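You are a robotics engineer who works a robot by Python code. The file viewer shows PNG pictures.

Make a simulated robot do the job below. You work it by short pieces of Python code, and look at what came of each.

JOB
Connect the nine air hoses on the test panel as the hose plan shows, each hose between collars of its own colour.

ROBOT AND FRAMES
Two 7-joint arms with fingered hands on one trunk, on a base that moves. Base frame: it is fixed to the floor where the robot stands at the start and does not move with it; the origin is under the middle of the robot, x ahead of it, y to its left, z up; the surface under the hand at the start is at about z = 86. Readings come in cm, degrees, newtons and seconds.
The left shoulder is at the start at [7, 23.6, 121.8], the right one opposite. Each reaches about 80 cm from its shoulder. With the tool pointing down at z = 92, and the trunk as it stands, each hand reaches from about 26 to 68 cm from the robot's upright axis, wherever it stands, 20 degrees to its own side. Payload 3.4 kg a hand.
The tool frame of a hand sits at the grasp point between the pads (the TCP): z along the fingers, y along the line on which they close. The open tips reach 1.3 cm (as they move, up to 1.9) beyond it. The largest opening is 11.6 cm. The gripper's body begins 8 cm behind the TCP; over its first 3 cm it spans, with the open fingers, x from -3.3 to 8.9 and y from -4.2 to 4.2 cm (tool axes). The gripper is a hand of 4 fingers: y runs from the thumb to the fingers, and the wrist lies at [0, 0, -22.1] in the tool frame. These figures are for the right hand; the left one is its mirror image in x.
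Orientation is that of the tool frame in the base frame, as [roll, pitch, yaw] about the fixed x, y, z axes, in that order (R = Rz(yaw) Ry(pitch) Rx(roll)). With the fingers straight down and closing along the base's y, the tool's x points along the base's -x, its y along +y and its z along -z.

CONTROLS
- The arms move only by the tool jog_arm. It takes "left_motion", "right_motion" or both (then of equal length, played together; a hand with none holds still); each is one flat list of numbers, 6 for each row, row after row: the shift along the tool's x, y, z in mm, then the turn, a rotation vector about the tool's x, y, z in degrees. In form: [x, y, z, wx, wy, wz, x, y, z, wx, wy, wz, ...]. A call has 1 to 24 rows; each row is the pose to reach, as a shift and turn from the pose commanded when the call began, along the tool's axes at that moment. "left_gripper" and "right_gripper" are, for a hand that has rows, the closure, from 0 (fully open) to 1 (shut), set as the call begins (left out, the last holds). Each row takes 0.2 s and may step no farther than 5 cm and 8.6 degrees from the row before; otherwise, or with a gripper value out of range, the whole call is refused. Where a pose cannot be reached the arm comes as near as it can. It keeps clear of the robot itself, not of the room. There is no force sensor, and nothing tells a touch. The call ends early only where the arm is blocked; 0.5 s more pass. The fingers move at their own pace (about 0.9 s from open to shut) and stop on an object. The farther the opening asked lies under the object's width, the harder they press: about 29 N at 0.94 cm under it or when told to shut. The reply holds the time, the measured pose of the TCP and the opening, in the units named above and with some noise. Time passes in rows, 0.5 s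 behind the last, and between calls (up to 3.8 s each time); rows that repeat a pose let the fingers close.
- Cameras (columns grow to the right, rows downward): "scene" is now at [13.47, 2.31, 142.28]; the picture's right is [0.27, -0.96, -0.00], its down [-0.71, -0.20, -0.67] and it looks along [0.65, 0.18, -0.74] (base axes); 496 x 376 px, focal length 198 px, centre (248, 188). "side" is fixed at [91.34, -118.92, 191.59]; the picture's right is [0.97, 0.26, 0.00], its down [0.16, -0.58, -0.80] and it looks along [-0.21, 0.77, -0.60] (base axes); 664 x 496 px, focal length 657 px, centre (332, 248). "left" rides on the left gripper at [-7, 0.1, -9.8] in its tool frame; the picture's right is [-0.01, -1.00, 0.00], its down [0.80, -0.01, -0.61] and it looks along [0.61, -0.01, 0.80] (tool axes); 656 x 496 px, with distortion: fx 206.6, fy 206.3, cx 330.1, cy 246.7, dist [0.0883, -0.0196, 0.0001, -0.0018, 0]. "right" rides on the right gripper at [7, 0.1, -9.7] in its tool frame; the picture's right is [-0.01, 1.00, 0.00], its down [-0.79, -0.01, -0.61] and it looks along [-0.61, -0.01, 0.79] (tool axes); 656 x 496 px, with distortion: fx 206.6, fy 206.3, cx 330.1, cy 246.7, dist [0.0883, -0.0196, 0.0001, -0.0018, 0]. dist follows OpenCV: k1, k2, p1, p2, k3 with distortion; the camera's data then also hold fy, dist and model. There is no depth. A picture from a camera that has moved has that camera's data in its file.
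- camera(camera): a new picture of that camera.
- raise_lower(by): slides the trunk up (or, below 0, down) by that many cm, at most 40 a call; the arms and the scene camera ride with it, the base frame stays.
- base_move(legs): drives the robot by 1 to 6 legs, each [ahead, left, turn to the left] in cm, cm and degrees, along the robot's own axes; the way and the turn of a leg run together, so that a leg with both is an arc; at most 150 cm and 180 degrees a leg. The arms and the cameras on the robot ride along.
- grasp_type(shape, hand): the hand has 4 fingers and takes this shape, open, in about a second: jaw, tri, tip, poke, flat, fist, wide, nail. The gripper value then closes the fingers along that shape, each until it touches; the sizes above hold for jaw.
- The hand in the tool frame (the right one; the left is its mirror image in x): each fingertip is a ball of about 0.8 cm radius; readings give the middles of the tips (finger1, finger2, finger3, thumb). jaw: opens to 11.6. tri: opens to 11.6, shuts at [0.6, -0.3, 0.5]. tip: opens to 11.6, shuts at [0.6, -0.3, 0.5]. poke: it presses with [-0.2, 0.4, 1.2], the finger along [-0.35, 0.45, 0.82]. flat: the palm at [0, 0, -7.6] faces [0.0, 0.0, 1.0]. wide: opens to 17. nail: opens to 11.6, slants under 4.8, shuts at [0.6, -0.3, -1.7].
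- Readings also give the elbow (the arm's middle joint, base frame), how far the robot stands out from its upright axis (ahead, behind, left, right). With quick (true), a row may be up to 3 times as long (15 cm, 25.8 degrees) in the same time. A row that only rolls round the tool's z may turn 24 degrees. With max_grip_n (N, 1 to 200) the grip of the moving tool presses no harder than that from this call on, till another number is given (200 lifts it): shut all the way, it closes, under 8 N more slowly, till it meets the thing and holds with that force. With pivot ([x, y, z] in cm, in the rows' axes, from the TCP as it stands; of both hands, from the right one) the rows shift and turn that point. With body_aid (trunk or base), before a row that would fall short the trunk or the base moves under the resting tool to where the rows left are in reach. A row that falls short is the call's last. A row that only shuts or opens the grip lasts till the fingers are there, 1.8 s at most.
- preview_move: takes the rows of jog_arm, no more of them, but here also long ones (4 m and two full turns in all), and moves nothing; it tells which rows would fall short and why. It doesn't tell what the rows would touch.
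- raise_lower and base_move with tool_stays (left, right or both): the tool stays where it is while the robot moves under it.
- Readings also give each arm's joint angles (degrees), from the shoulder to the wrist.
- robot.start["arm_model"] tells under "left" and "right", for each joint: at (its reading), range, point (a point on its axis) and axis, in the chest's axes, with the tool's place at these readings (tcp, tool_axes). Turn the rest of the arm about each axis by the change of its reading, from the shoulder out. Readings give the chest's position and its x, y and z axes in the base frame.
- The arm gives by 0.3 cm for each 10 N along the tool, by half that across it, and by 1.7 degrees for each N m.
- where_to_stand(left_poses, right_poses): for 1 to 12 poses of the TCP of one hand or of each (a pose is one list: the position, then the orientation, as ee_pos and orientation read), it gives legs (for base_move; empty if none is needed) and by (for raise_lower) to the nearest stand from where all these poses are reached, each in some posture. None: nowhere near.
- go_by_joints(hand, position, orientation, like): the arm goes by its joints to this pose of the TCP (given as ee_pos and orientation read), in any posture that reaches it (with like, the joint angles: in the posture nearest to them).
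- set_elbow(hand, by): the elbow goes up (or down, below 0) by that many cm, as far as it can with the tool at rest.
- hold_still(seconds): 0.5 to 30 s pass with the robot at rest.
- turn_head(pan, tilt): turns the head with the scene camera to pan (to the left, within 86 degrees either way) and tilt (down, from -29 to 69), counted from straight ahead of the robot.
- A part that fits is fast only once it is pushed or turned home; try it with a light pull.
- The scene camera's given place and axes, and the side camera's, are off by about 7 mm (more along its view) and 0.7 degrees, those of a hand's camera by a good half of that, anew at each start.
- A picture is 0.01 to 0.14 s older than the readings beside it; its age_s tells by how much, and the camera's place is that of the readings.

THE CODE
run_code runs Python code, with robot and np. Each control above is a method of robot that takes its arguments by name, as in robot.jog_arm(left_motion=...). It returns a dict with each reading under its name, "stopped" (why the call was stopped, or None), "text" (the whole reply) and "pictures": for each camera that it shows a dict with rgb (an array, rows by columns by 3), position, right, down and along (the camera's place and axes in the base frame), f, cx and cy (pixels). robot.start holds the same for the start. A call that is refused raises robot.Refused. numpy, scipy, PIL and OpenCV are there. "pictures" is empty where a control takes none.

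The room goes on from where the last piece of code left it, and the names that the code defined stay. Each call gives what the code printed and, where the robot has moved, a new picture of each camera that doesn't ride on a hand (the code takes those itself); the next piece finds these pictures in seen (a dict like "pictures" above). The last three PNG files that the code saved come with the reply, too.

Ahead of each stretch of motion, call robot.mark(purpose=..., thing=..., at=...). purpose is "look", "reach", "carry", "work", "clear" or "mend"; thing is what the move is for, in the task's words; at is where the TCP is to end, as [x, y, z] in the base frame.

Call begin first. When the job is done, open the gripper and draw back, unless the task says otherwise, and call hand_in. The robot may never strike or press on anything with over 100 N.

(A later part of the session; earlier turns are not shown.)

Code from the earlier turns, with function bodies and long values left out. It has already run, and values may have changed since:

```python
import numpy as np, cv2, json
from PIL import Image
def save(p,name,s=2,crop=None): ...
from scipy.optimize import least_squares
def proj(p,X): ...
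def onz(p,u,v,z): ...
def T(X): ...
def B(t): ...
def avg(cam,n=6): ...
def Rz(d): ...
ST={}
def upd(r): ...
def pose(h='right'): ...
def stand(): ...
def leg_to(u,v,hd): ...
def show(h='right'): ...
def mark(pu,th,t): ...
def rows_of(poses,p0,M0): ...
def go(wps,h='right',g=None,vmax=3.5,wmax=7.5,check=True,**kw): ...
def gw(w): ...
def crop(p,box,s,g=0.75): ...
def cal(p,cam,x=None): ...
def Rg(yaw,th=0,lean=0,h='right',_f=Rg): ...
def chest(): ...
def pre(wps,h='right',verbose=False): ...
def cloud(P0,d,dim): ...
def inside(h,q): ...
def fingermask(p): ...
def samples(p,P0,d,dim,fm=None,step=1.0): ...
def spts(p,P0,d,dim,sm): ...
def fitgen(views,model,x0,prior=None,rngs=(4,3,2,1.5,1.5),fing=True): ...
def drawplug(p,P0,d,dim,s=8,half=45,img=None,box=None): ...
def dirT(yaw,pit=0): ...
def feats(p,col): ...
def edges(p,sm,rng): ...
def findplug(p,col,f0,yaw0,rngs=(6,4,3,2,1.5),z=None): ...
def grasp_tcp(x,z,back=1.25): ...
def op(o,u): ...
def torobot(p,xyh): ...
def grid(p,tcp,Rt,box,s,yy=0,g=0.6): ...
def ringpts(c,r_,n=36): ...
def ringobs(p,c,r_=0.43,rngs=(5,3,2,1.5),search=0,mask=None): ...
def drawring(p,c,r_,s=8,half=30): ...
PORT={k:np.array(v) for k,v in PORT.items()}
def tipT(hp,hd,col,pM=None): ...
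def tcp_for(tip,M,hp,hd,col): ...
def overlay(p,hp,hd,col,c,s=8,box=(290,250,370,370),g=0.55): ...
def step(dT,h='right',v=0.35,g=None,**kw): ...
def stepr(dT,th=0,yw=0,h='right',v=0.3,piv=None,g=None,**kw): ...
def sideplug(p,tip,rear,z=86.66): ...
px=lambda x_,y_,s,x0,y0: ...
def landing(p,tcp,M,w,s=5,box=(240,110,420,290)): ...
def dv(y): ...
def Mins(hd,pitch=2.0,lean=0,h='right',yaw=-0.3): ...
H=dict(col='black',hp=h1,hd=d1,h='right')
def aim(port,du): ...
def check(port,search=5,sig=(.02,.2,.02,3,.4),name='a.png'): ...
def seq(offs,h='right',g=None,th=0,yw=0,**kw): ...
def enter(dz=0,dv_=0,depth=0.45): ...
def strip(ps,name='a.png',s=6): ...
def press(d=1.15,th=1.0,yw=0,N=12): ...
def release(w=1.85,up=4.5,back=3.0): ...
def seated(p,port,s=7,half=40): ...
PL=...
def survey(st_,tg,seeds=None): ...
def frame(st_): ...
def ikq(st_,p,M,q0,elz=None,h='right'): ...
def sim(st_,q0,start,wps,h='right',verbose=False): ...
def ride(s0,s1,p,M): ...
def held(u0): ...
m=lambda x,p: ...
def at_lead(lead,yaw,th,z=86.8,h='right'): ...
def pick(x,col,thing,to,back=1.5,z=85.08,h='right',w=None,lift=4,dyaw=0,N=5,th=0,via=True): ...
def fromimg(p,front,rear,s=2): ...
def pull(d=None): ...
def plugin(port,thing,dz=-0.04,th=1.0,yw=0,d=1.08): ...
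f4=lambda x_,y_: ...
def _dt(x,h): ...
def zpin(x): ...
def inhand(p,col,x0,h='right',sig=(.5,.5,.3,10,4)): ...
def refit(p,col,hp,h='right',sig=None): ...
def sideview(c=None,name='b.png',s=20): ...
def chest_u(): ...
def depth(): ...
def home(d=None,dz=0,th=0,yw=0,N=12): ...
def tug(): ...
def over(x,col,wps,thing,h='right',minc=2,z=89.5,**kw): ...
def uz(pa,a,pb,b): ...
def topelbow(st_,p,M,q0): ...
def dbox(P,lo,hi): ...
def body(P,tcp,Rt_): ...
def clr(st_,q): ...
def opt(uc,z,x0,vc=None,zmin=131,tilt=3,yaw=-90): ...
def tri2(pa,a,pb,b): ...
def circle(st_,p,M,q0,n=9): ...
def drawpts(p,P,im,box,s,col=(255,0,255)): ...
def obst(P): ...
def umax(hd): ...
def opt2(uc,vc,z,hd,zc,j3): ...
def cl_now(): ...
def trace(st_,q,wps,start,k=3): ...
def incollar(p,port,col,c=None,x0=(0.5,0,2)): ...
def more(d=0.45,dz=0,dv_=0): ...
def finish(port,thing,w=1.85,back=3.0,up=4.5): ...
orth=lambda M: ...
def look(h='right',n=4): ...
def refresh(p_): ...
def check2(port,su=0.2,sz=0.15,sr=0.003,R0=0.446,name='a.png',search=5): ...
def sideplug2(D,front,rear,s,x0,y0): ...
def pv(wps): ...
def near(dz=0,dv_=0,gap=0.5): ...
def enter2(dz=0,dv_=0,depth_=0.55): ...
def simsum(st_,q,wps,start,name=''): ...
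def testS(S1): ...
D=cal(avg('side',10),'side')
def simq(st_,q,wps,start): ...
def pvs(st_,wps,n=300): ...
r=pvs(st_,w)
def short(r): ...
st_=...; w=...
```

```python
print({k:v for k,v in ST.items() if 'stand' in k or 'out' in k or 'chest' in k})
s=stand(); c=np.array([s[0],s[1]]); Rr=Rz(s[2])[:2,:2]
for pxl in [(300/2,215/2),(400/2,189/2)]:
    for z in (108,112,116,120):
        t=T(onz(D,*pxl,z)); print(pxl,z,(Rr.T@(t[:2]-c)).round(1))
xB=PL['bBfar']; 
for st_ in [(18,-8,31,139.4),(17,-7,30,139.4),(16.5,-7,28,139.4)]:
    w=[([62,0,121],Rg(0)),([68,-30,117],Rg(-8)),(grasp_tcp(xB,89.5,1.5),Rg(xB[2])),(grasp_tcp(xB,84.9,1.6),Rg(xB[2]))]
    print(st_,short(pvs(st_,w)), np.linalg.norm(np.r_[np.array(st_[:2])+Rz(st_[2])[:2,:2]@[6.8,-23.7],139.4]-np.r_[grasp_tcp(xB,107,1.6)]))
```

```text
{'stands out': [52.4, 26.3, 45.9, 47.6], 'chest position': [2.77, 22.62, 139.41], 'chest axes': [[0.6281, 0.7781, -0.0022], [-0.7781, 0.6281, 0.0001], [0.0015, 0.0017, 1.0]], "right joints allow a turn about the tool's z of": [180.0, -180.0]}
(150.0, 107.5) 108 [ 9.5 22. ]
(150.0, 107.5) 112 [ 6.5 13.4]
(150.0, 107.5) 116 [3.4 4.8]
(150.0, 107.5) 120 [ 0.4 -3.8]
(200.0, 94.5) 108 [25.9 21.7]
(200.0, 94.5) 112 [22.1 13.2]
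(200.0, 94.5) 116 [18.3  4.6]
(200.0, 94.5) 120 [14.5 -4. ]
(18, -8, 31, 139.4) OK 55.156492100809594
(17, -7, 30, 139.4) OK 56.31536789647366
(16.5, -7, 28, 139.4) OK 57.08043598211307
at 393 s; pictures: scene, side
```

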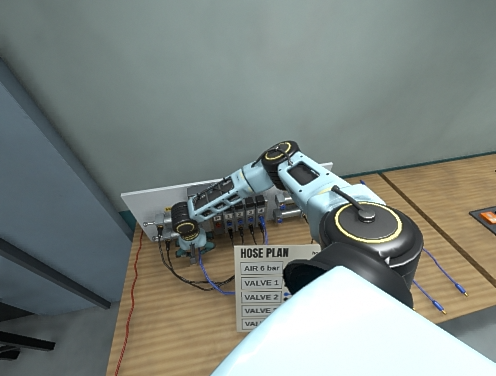

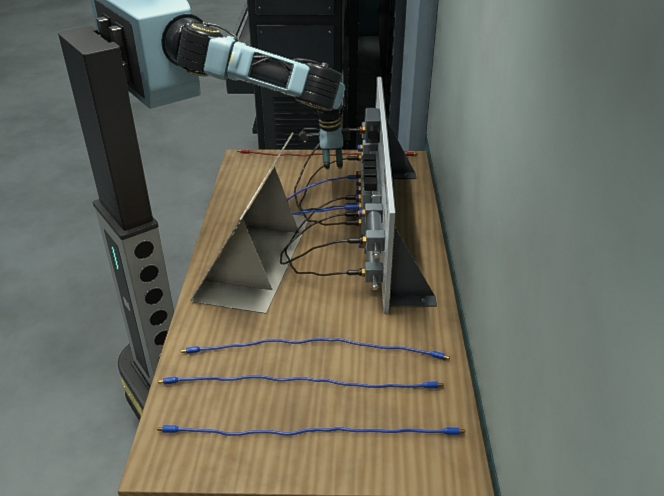

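```python
SR=(17.8,-8,31,139.4); S1=(13,5.5,15,139.4)
w0=[([57.3,32,104],Rg(0)),([56,29,116],Rg(0)),([53,20,121],Rg(0))]
q1,e1=simsum(stand(),np.array(ST['right_joint angles']),w0,pose(),'lift')
e2=ride(stand(),SR,*e1); print(T(e2[0]))
w1=[([66,-25,118],Rg(-8)),([73,-33,104],Rg(-12)),(grasp_tcp(xB,89.5,1.5),Rg(xB[2])),(grasp_tcp(xB,84.95,1.6),Rg(xB[2]))]
q2,e3=simsum(SR,q1,w1,e2,'reach')
w2=[(grasp_tcp(xB,89,1.6),Rg(xB[2])),([72,-35,99],Rg(-5)),([63,-33,106],Rg(12))]
q3,e4=simsum(SR,q2,w2,e3,'back')
for f in (0.25,0.5,0.75,1):
    s_=tuple(np.array(SR)*(1-f)+np.array(S1)*f); pp=ride(SR,s_,*e4); print(T(pp[0]).round(1),{k:round(float(v.min()),1) for k,v in clr(s_,q3)[0].items()})
e5=ride(SR,S1,*e4)
w3=[([56.5,-14,107],Rg(5)),([56,-4,102],Rg(2,3)),([56.5,-1.85,95],Rg(0,5)),([58,-1.85,93.6],Rg(0,5))]
q4,e6=simsum(S1,q3,w3,e5,'JAWb')
```

```text
lift {'err': 0.0, 'panel': 3.3, 'gus': 14.9, 'wall': 26.8, 'sign': 9.9} lim [ 74.  67.  43.  13.  68.  20. 170.] j6 65.0 q [ 96.  79. -88. 131.  96. -95.  -1.] el [ 50. -10. 140.]
[ 62.53 -13.69 120.99]
reach {'err': 0.0, 'panel': 5.8, 'gus': 13.7, 'wall': 4.5, 'sign': 19.6} lim [ 74.  44.  35.  12.  49.  20. 107.] j6 42.0 q [  54.   58. -108.   46.  115.  -42.  -65.] el [ 58. -37. 129.]
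back {'err': 0.0, 'panel': 8.1, 'gus': 14.9, 'wall': 4.6, 'sign': 20.3} lim [ 97.  34.  37.  16.  53.  50. 111.] j6 43.0 q [  73.  113. -100.  128.   79.  -65.  -54.] el [ 43. -51. 141.]
[ 59.9 -32.7 106. ] {'panel': 9.8, 'gus': 17.2, 'wall': 24.1, 'sign': 18.1}
[ 56.7 -32.3 106. ] {'panel': 10.7, 'gus': 18.8, 'wall': 27.3, 'sign': 15.1}
[ 53.2 -31.7 106. ] {'panel': 12.2, 'gus': 20.8, 'wall': 30.8, 'sign': 12.2}
[ 49.6 -31.  106. ] {'panel': 14.3, 'gus': 23.2, 'wall': 34.4, 'sign': 9.4}
JAWb {'err': 0.0, 'panel': 3.4, 'gus': 13.2, 'wall': 27.5, 'sign': 4.8} lim [ 94.  38.  45.  16.  86.  39. 121.] j6 64.0 q [  63.   46. -101.  102.   58.  -64.   -9.] el [ 48. -28. 129.]
at 393 s; pictures: none, as the robot has not moved
```

```python
thing='blue hose for VALVE 1 - JAW'
mark('reach',thing,grasp_tcp(xB,85.1,1.5))
w0=[([57.3,32,104],Rg(0)),([56.5,29.5,116],Rg(0)),([55,22,121],Rg(0))]
r=go(w0,g=gw(1.9),max_grip_n=200); show()
if r is not None:
    r=upd(robot.base_move(legs=[leg_to(*SR[:3])])); print(r['stopped']); show()
    D=cal(avg('side',10),'side'); Image.fromarray(cv2.resize(D['rgb'],None,fx=2,fy=2,interpolation=cv2.INTER_CUBIC)).save('a.png')
```

```text
t 395.4 right tcp(T) [ 54.88  21.8  120.96] w 1.85 q [ 93.  76. -86. 127.  95. -95.  -2.] el [ 51.  -9. 140.] stand [  7.9  21.1  36.8 139.4]
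None
t 398.5 right tcp(T) [ 64.85 -12.3  120.99] w 1.85 q [ 93.  76. -86. 127.  95. -95.  -2.] el [ 58. -42. 140.] stand [ 18.3  -8.5  30.5 139.4]
at 398 s; pictures: scene, side, a.png
```

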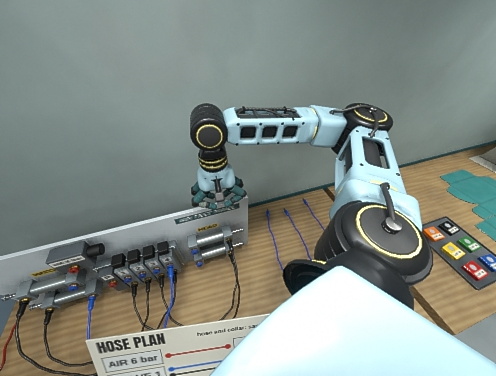

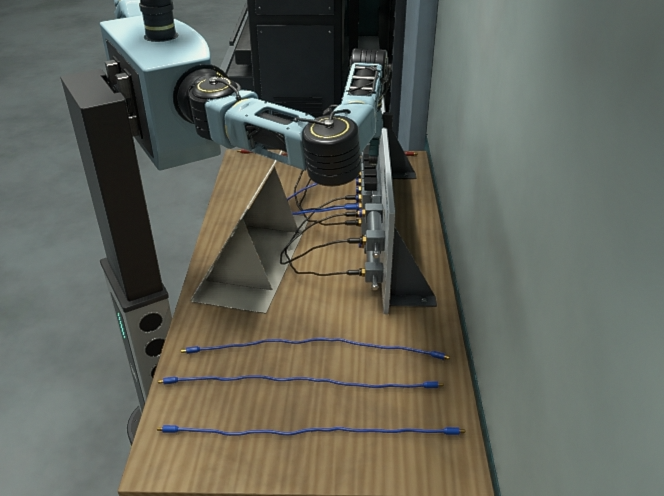

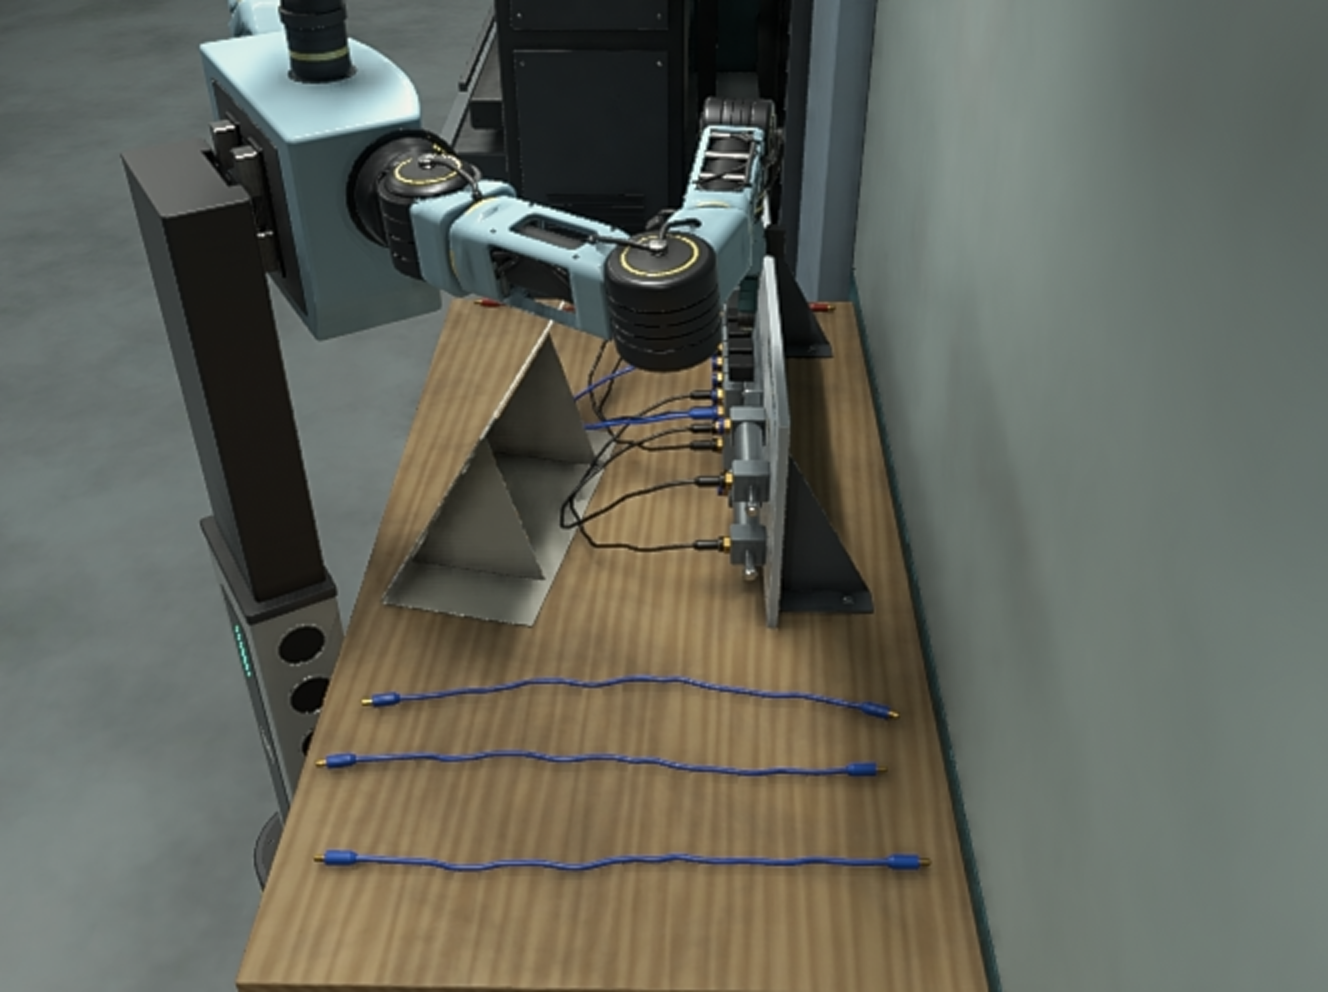

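```python
x=over(xB.copy(),'blue',[([68,-25,118],Rg(-8)),([74,-33,104],Rg(-12))],thing,minc=0.5,g=gw(1.9),max_grip_n=200); print(cl_now())
```

```text
(array([19.34,  8.78]), array([  53.,   60., -107.,   50.,  112.,  -41.,  -63.]), np.float64(0.0))
t 402.7 right tcp(T) [ 79.41 -35.6   89.43] w 1.85 q [  62.   68. -111.   62.  106.  -44.  -56.] el [ 58. -41. 133.] stand [ 18.3  -8.5  30.5 139.7]
plug [ 82.56 -36.05 -19.28] rms 0.27
{'panel': 11.2, 'gus': 16.5, 'wall': 4.9, 'sign': 21.6}
at 403 s; pictures: scene, side, a.png
```

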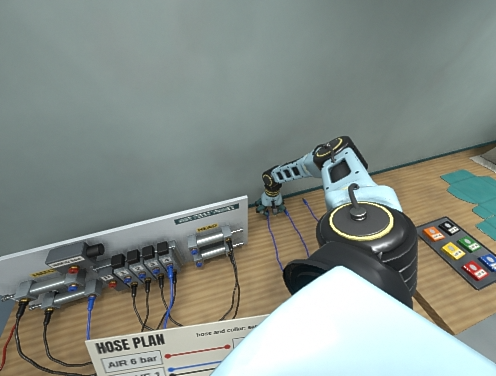

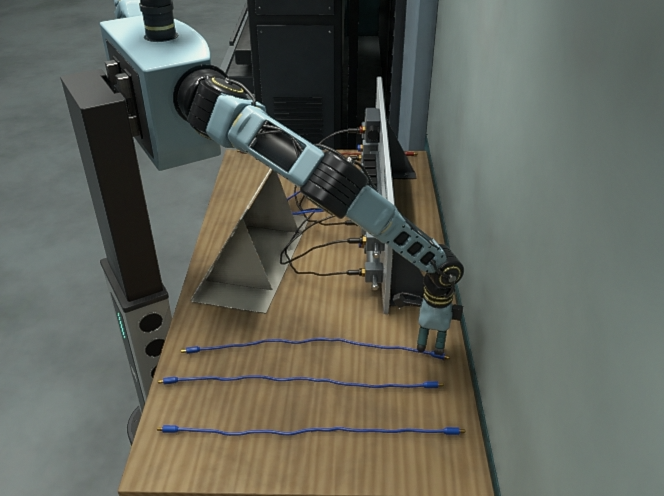

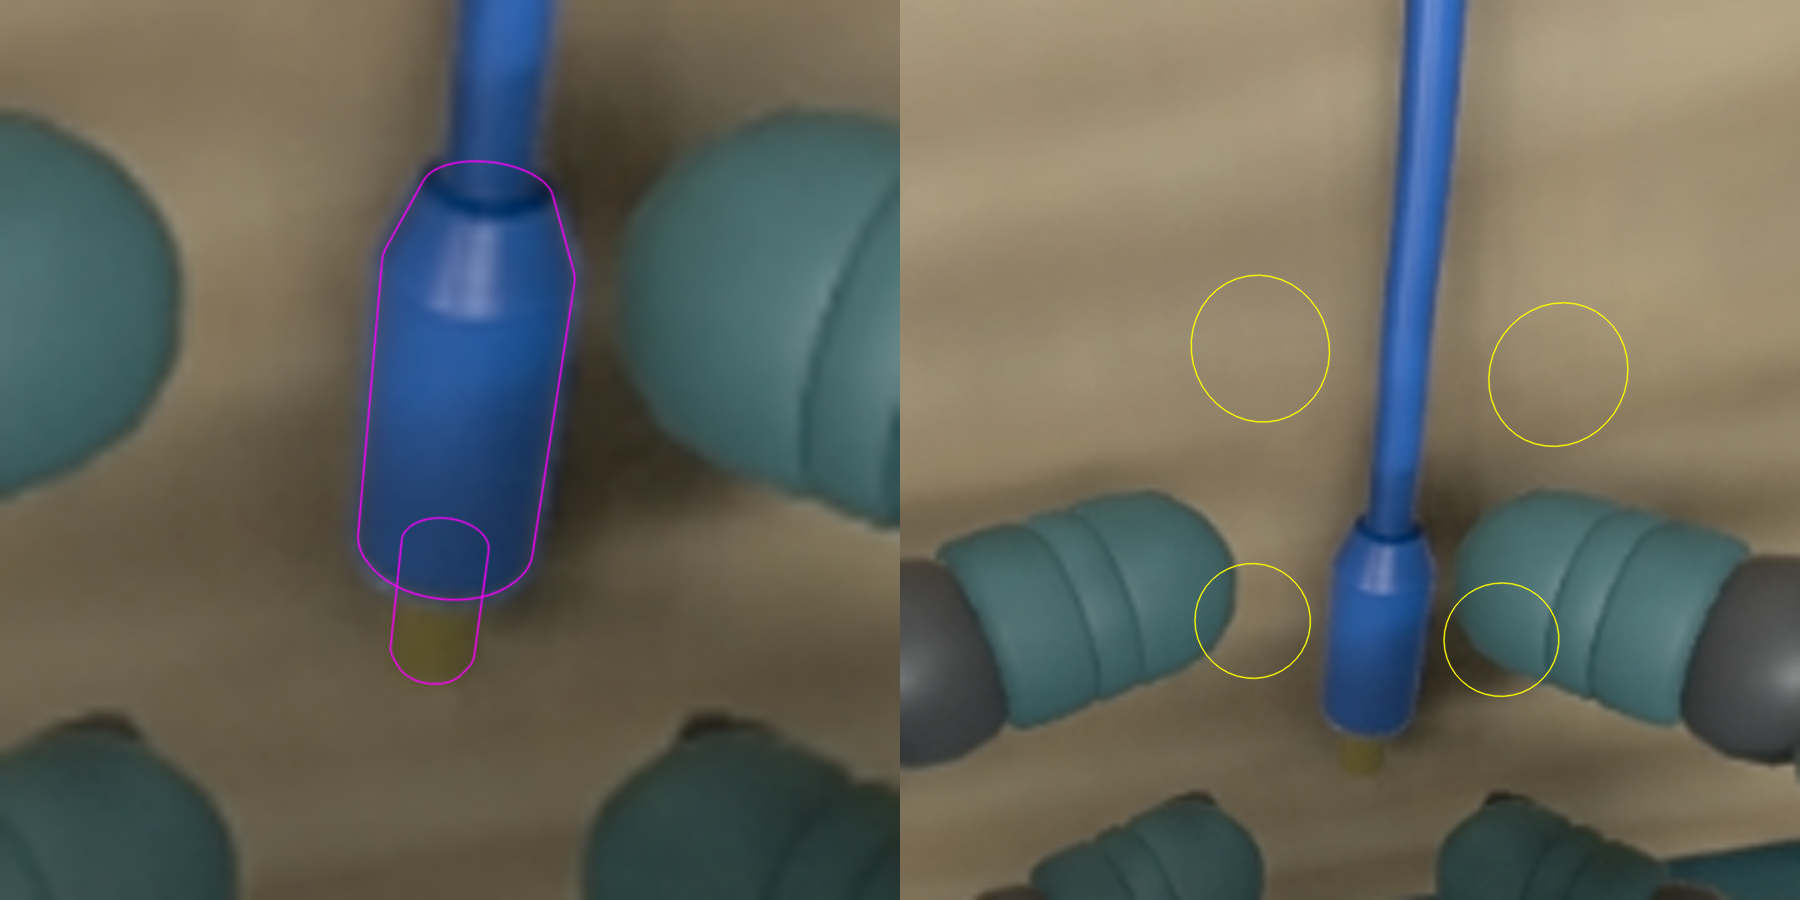

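```python
D=cal(avg('side',8),'side'); Image.fromarray(crop(D,(380,250,490,380),8,0.6)).save('a.png')
for z in (92,96,100): print(T(onz(D,461,312,z)))
print(proj(D,B([[88.5,-36,86],[88.5,-36,99],[88.5,-25,92]])))
```

```text
[ 86.82 -27.44  92.  ]
[ 85.72 -31.85  96.  ]
[ 84.61 -36.27 100.  ]
[[471.03 358.65]
 [478.96 314.88]
 [466.82 304.83]]
at 403 s; pictures: a.png
```

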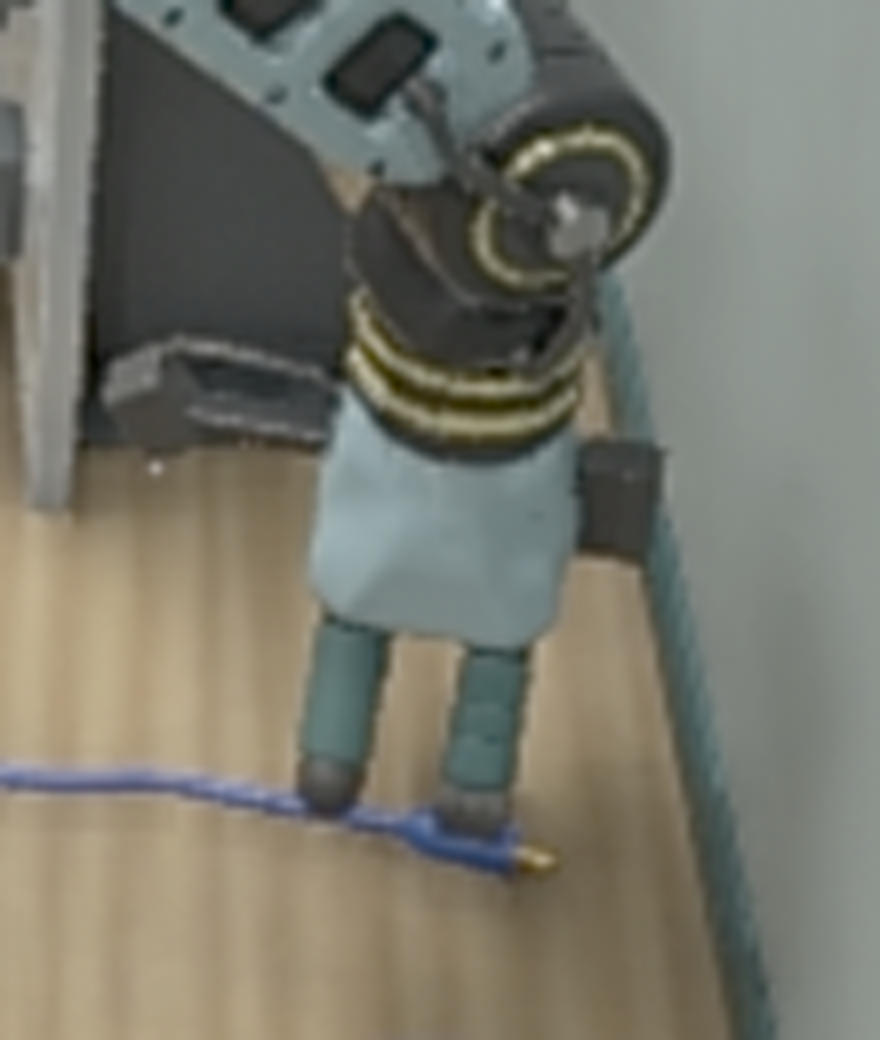

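```python
pick(x,'blue',thing,PORT['JAWb']+[-3.5,0,1.6],back=1.62,z=84.95); show()
```

```text
down err [ 0.03 -0.06  0.15]
[[1.9, 0.99, -1.86], [-1.88, 1.39, -1.87], [-1.89, -1.34, -1.82], [1.88, -0.88, -1.83]]
[[1.99, 0.9, -1.76], [-1.89, 1.26, -1.86], [-1.88, -1.31, -1.84], [1.85, -0.81, -1.7]]
inhand [-3.46  0.12 -1.49 -0.12 -1.4 ] rms 0.19
t 408.4 right tcp(T) [ 79.36 -34.77  88.99] w 0.38 q [  61.   68. -110.   63.  103.  -44.  -49.] el [ 58. -40. 133.] stand [ 18.3  -8.5  30.5 139.4]
at 408 s; pictures: scene, side, a.png
```

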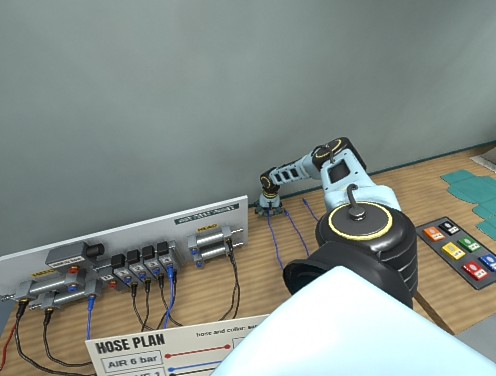

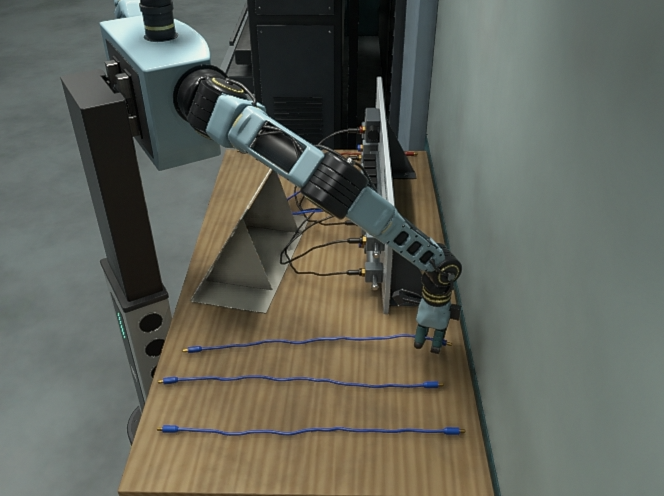

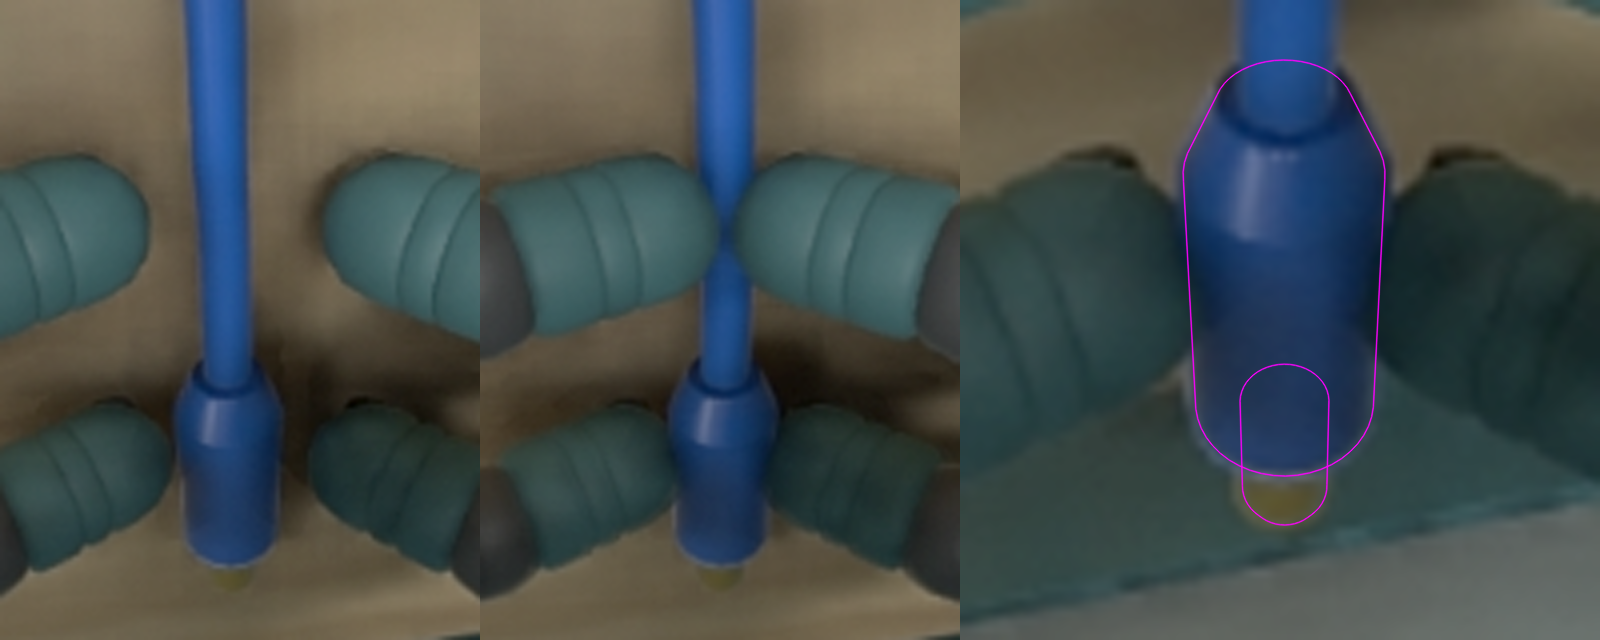

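```python
w2=[([76.5,-35,103],Rg(-8)),([72,-30,116],Rg(12)),([66,-18,120],Rg(30))]
q3,e4=simsum(stand(),np.array(ST['right_joint angles']),w2,pose(),'back')
e5=ride(stand(),S1,*e4); print(T(e5[0]))
r=go(w2,vmax=3.2); show()
if r is not None:
    r=upd(robot.base_move(legs=[leg_to(*S1[:3])])); print(r['stopped']); show()
    D=cal(avg('side',10),'side'); Image.fromarray(cv2.resize(D['rgb'],None,fx=2,fy=2,interpolation=cv2.INTER_CUBIC)).save('a.png')
    p=look(); hp,hd,i1=inhand(p,'blue',H['hp']); save(p,'b.png')
```

```text
back {'err': 0.0, 'panel': 8.6, 'gus': 14.9, 'wall': 5.0, 'sign': 21.5} lim [ 80.  48.  37.  17.  64.  21. 116.] j6 47.0 q [ 90.  85. -85. 127.  93. -94. -47.] el [ 54. -46. 140.]
[ 56.4  -16.43 119.95]
t 412.0 right tcp(T) [ 66.12 -18.06 120.2 ] w 0.37 q [ 89.  87. -83. 128.  94. -95. -48.] el [ 54. -46. 140.] stand [ 18.3  -8.5  30.5 139.4]
None
t 416.4 right tcp(T) [ 56.21 -16.86 120.02] w 0.37 q [ 89.  87. -83. 128.  94. -95. -48.] el [ 37. -40. 140.] stand [ 12.6   6.2  14.8 139.4]
inhand [-3.45  0.11 -1.44 -0.57 -3.18] rms 0.25
at 417 s; pictures: scene, side, a.png, b.png
```

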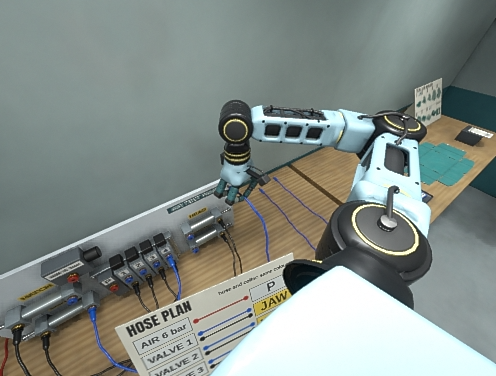

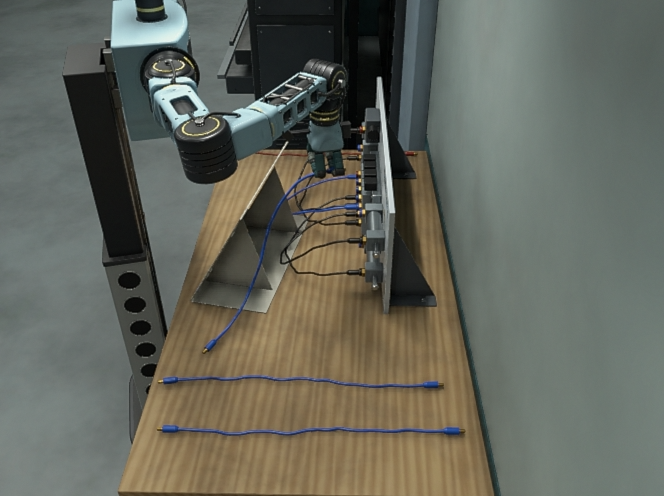

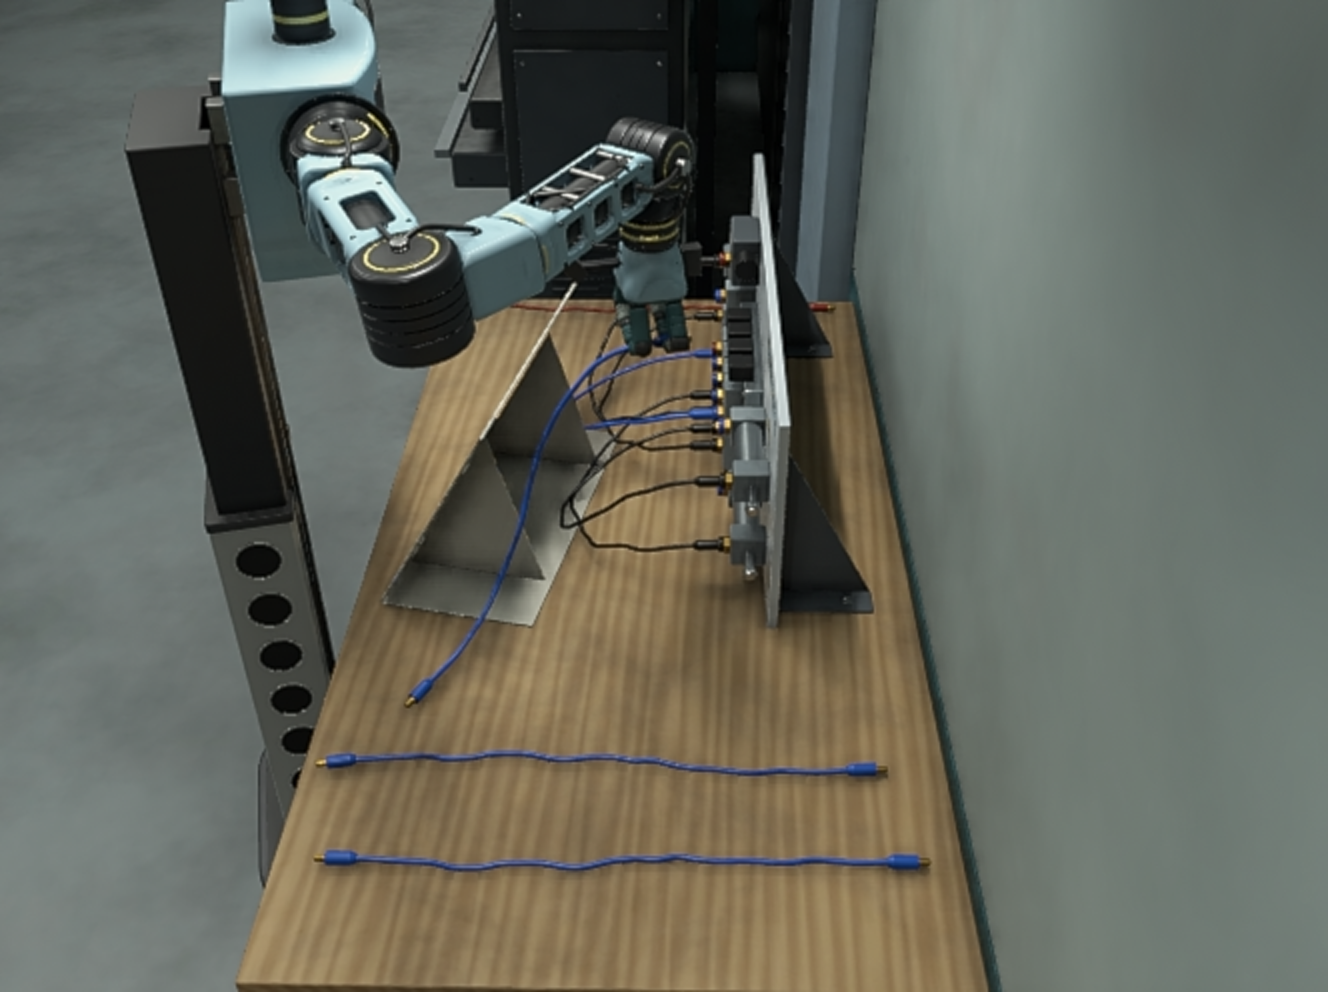

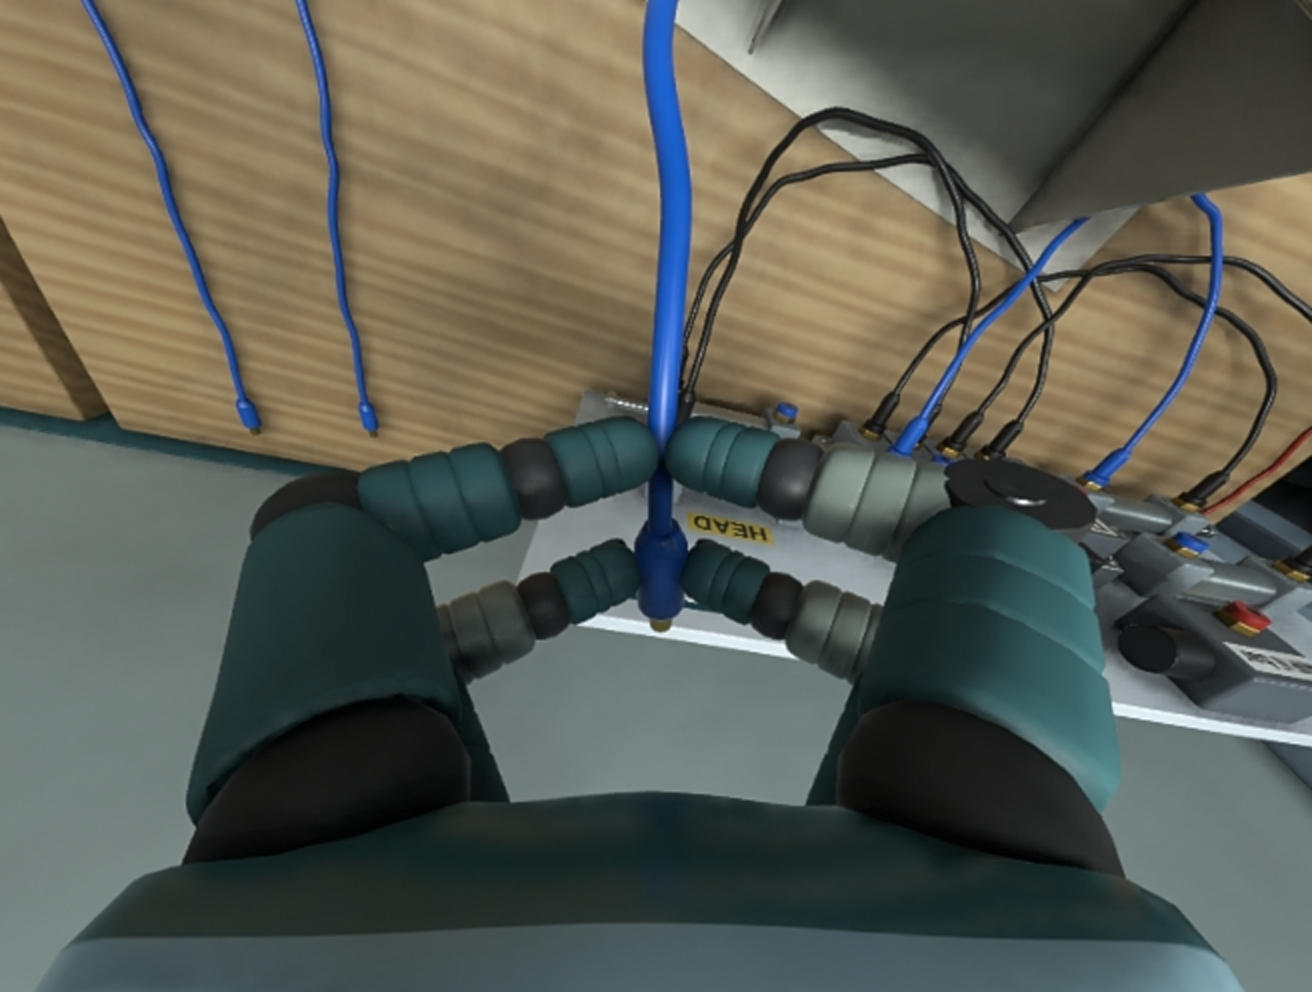

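```python
H['hp'],H['hd']=hp,hd
Image.fromarray(crop(D,(280,90,380,190),9,0.5)).save('a.png')
p1,M1=B([79.41,-35.6,89.43]),Rg(-14.3); p2,M2=pose()
for a_,b_ in [((462.5,305.5),(350,122)),((461,320.5),(349,138))]:
    f=lambda X:np.r_[proj(D,p1+M1@X)-a_,proj(D,p2+M2@X)-b_]
    s=least_squares(f,[-5,0,-10.]); print(s.x.round(1),s.fun.round(1))
```

```text
[ -5.4   0.9 -12.1] [ 0.3  0.4 -0.4 -0.3]
[-5.4  0.7 -8.4] [-0.5 -0.7  0.7  0.5]
at 417 s; pictures: a.png
```

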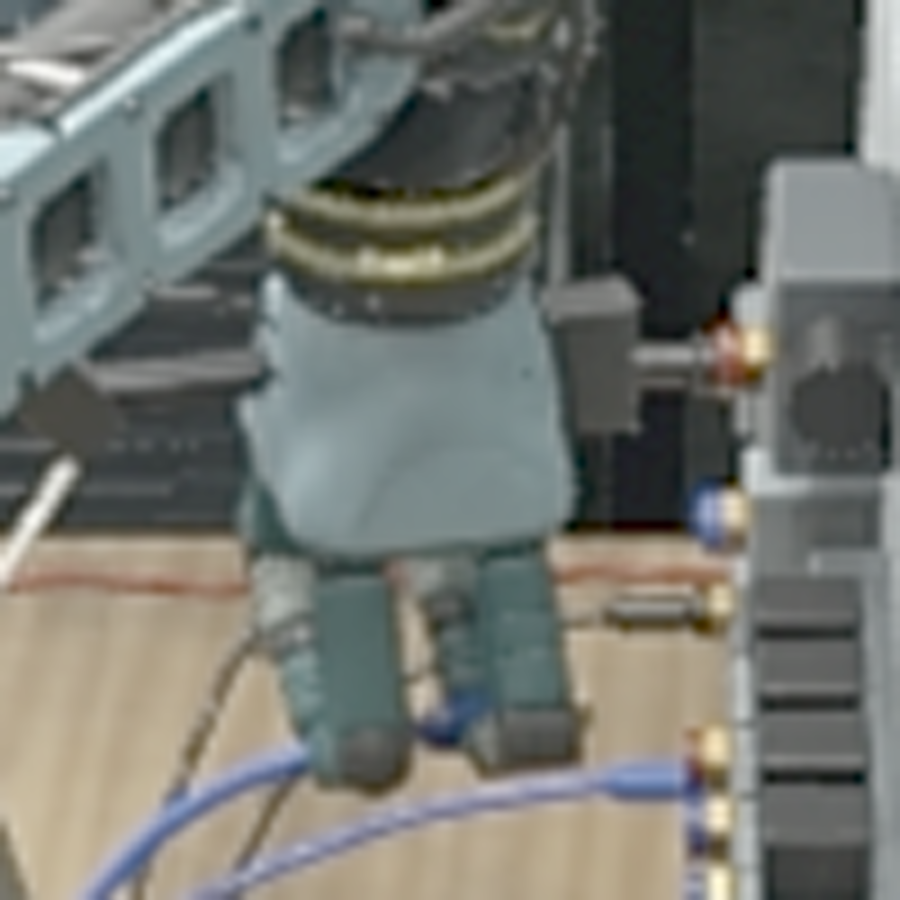

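```python
port='JAWb'; H['M']=Mins(H['hd'],1.8)
print(H['hp'],T(H['M']@H['hd']), aim(port,-1.5))
```

```text
hand yaw,tilt [0.27 4.98]
[-3.45  0.11 -1.44 -0.57 -3.18] [ 1.   -0.01  0.03] [57.98 -1.97 90.22]
at 417 s; pictures: none, as the robot has not moved
```

```python
mark('carry',thing,aim(port,-1.5))
w3=[([56.3,-6,113],Rg(8)),([56.5,-2.2,102],Rg(2,3)),(aim(port,-2.6)+[0,0,1.8],H['M']),(aim(port,-1.5),H['M'])]
simsum(stand(),np.array(ST['right_joint angles']),w3,pose(),'JAWb')
r=go(w3,vmax=3.0); show(); check2(port)
D=cal(avg('side',8),'side'); Image.fromarray(crop(D,(150,140,420,400),4,0.8)).save('b.png')
```

```text
JAWb {'err': 0.0, 'panel': 3.4, 'gus': 14.8, 'wall': 27.7, 'sign': 5.0} lim [ 82.  64.  45.  17.  71.  21. 128.] j6 60.0 q [  60.   44. -102.   96.   57.  -60.  -12.] el [ 47. -27. 128.]
t 421.1 right tcp(T) [57.84 -2.03 90.1 ] w 0.37 q [  59.   44. -102.   97.   55.  -60.  -10.] el [ 48. -27. 128.] stand [ 12.6   6.2  14.8 139.5]
inhand [-3.49  0.12 -1.44  0.01 -3.15] rms 0.25
ring at fixed u [64.   -1.82 92.12] r 0.445 w 1.0 -> ring [64.04 -1.82 92.1 ] tip-ring [-1.71 -0.07 -0.19] dir [1.   0.01 0.03]
at 421 s; pictures: scene, side, a.png, b.png
```

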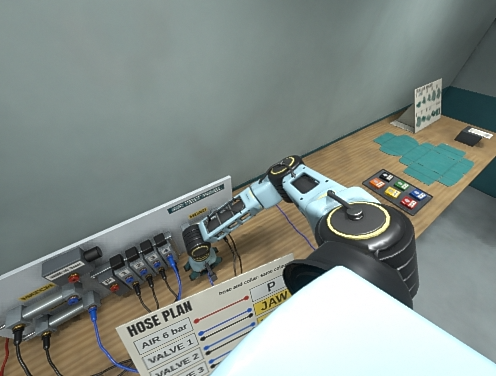

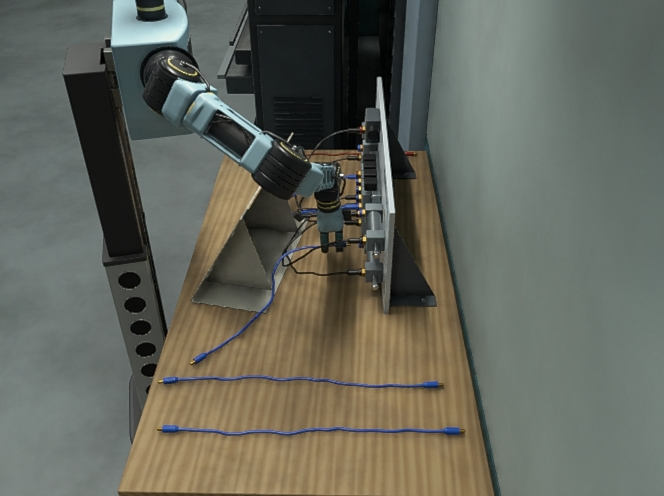

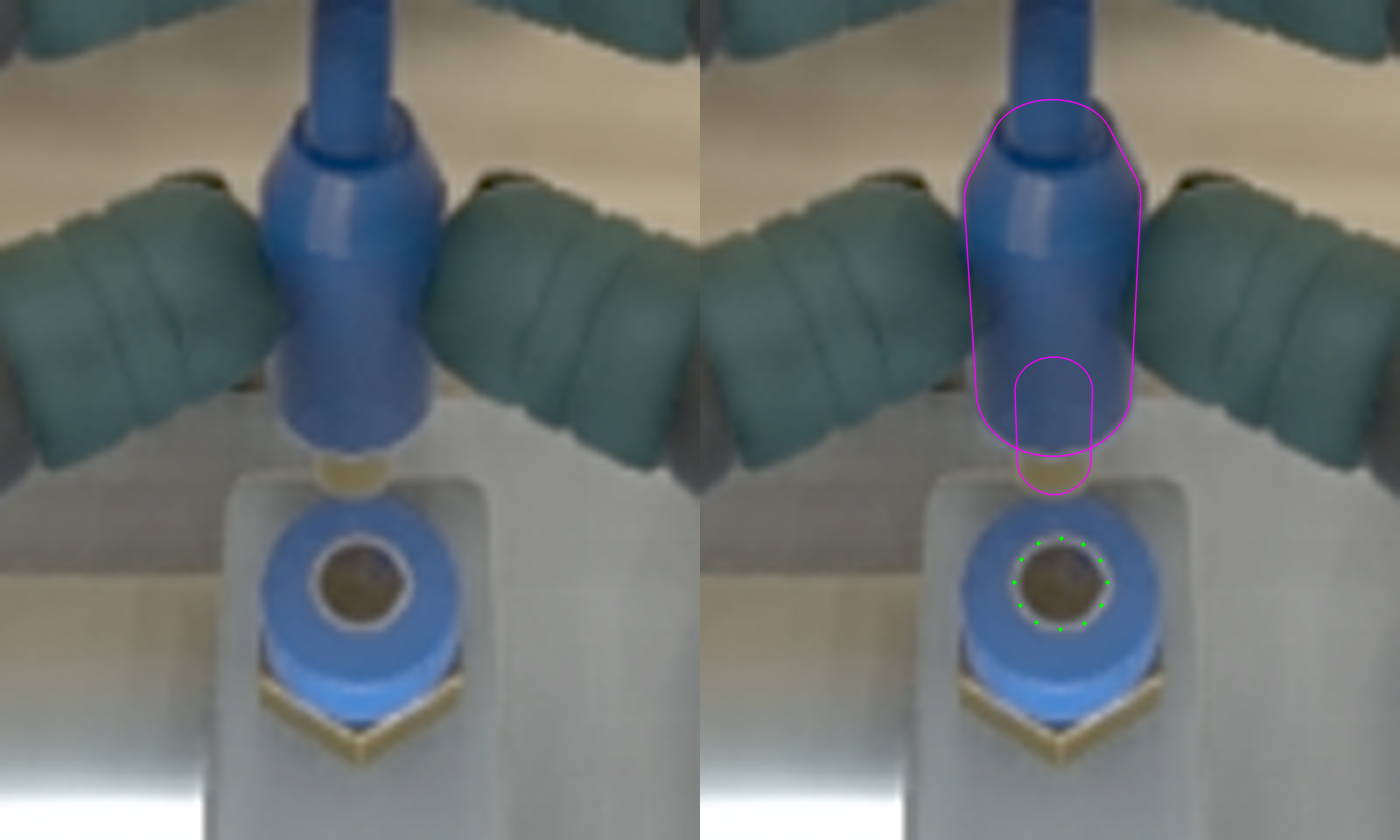

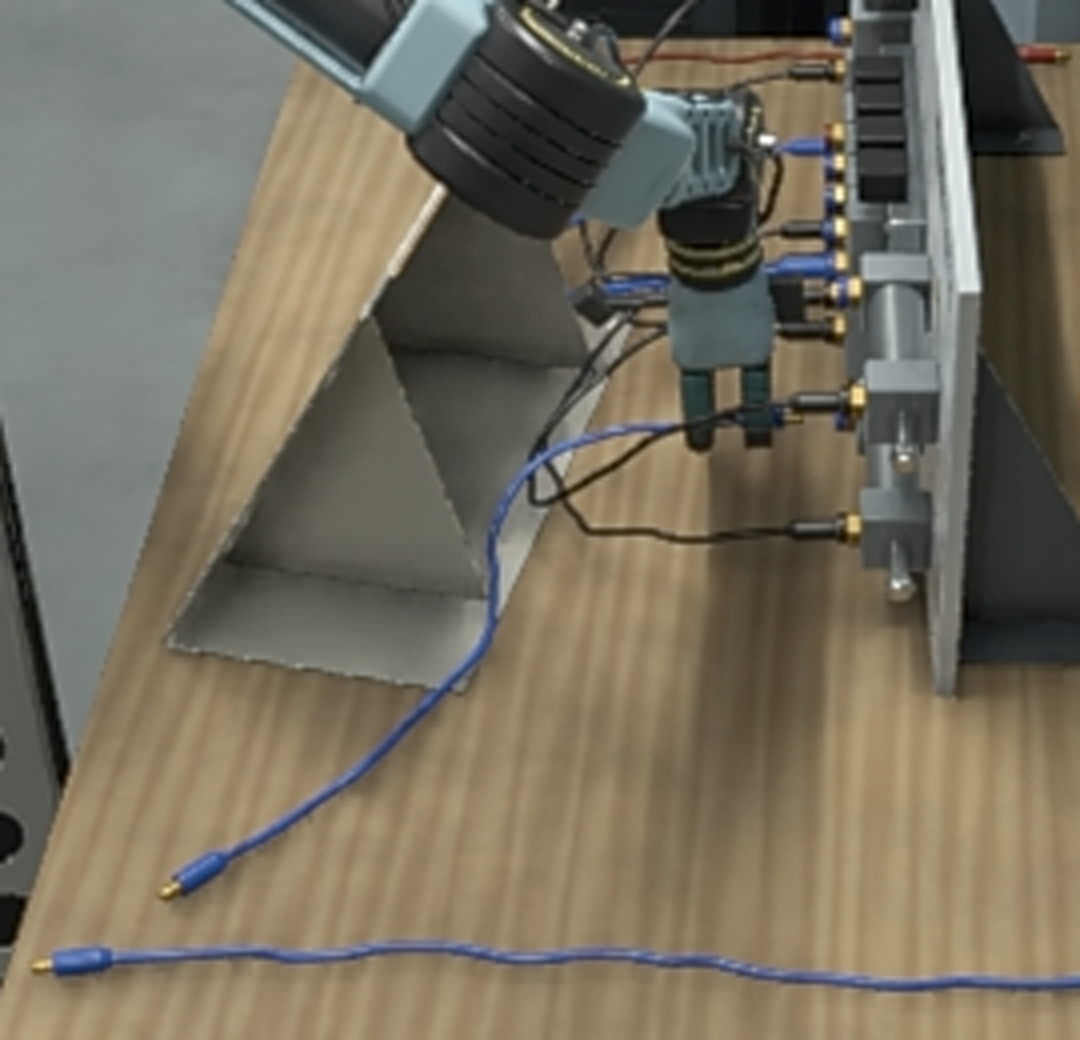

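```python
mark('work',thing,aim(port,1.2)); near(dz=0.05)
```

```text
lag [-0.05  0.    0.01] sum [-0.39  0.12  0.2 ] rot [ 0.08  0.05 -0.05] tcp [59.03 -1.96 90.36]
ring [64.04 -1.79 92.02] r 0.444 w 0.61 tip-ring [-0.43 -0.1  -0.05]
at 422 s; pictures: scene, side, a.png
```

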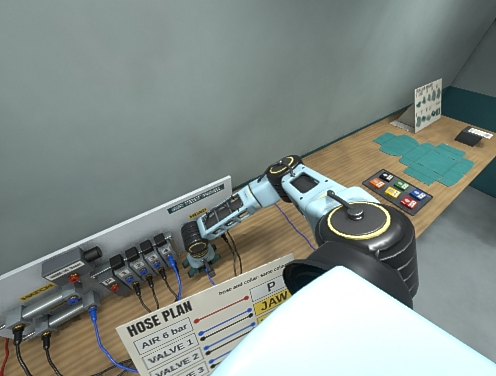

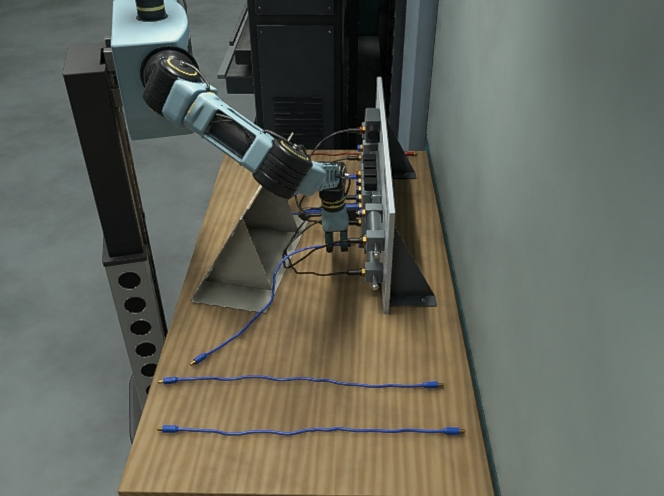

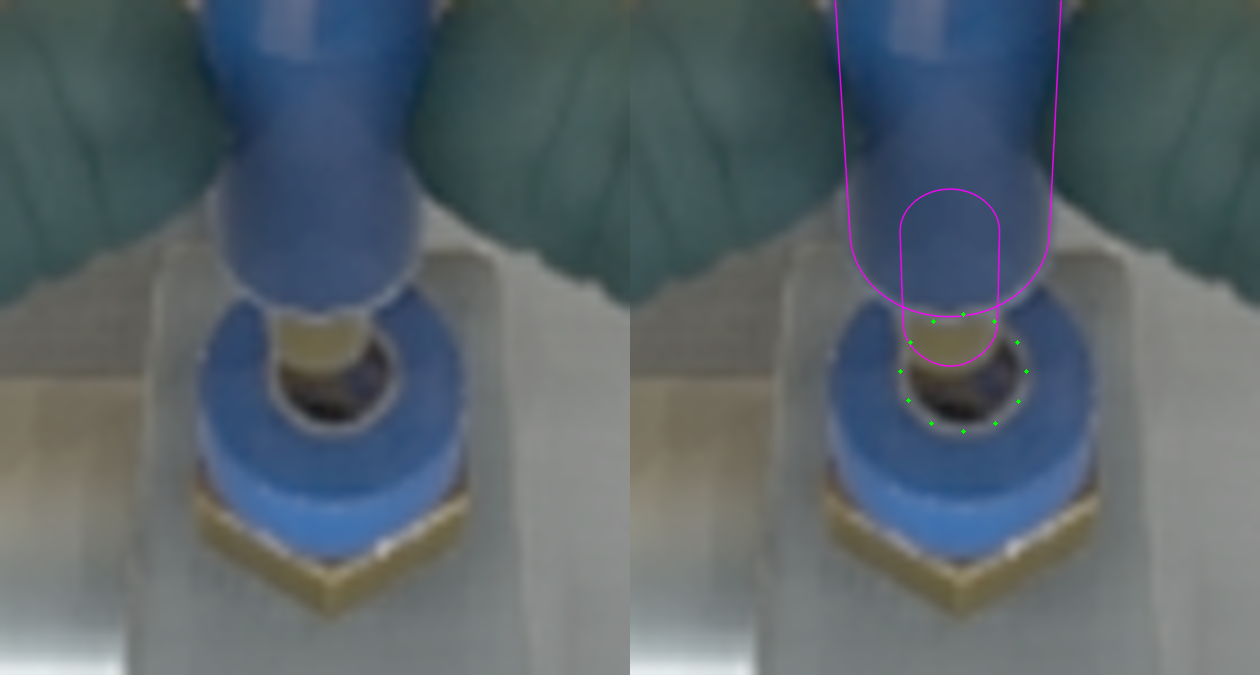

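```python
enter2(dz=0.02)
```

```text
lag [ 0.23 -0.06 -0.23] sum [ 0.23 -0.06 -0.23] rot [-0.01  0.03 -0.06] tcp [59.8  -1.87 90.49]
depth 0.2918538588615718 trunk -0.21338009879720765
at 423 s; pictures: scene, side, a.png
```

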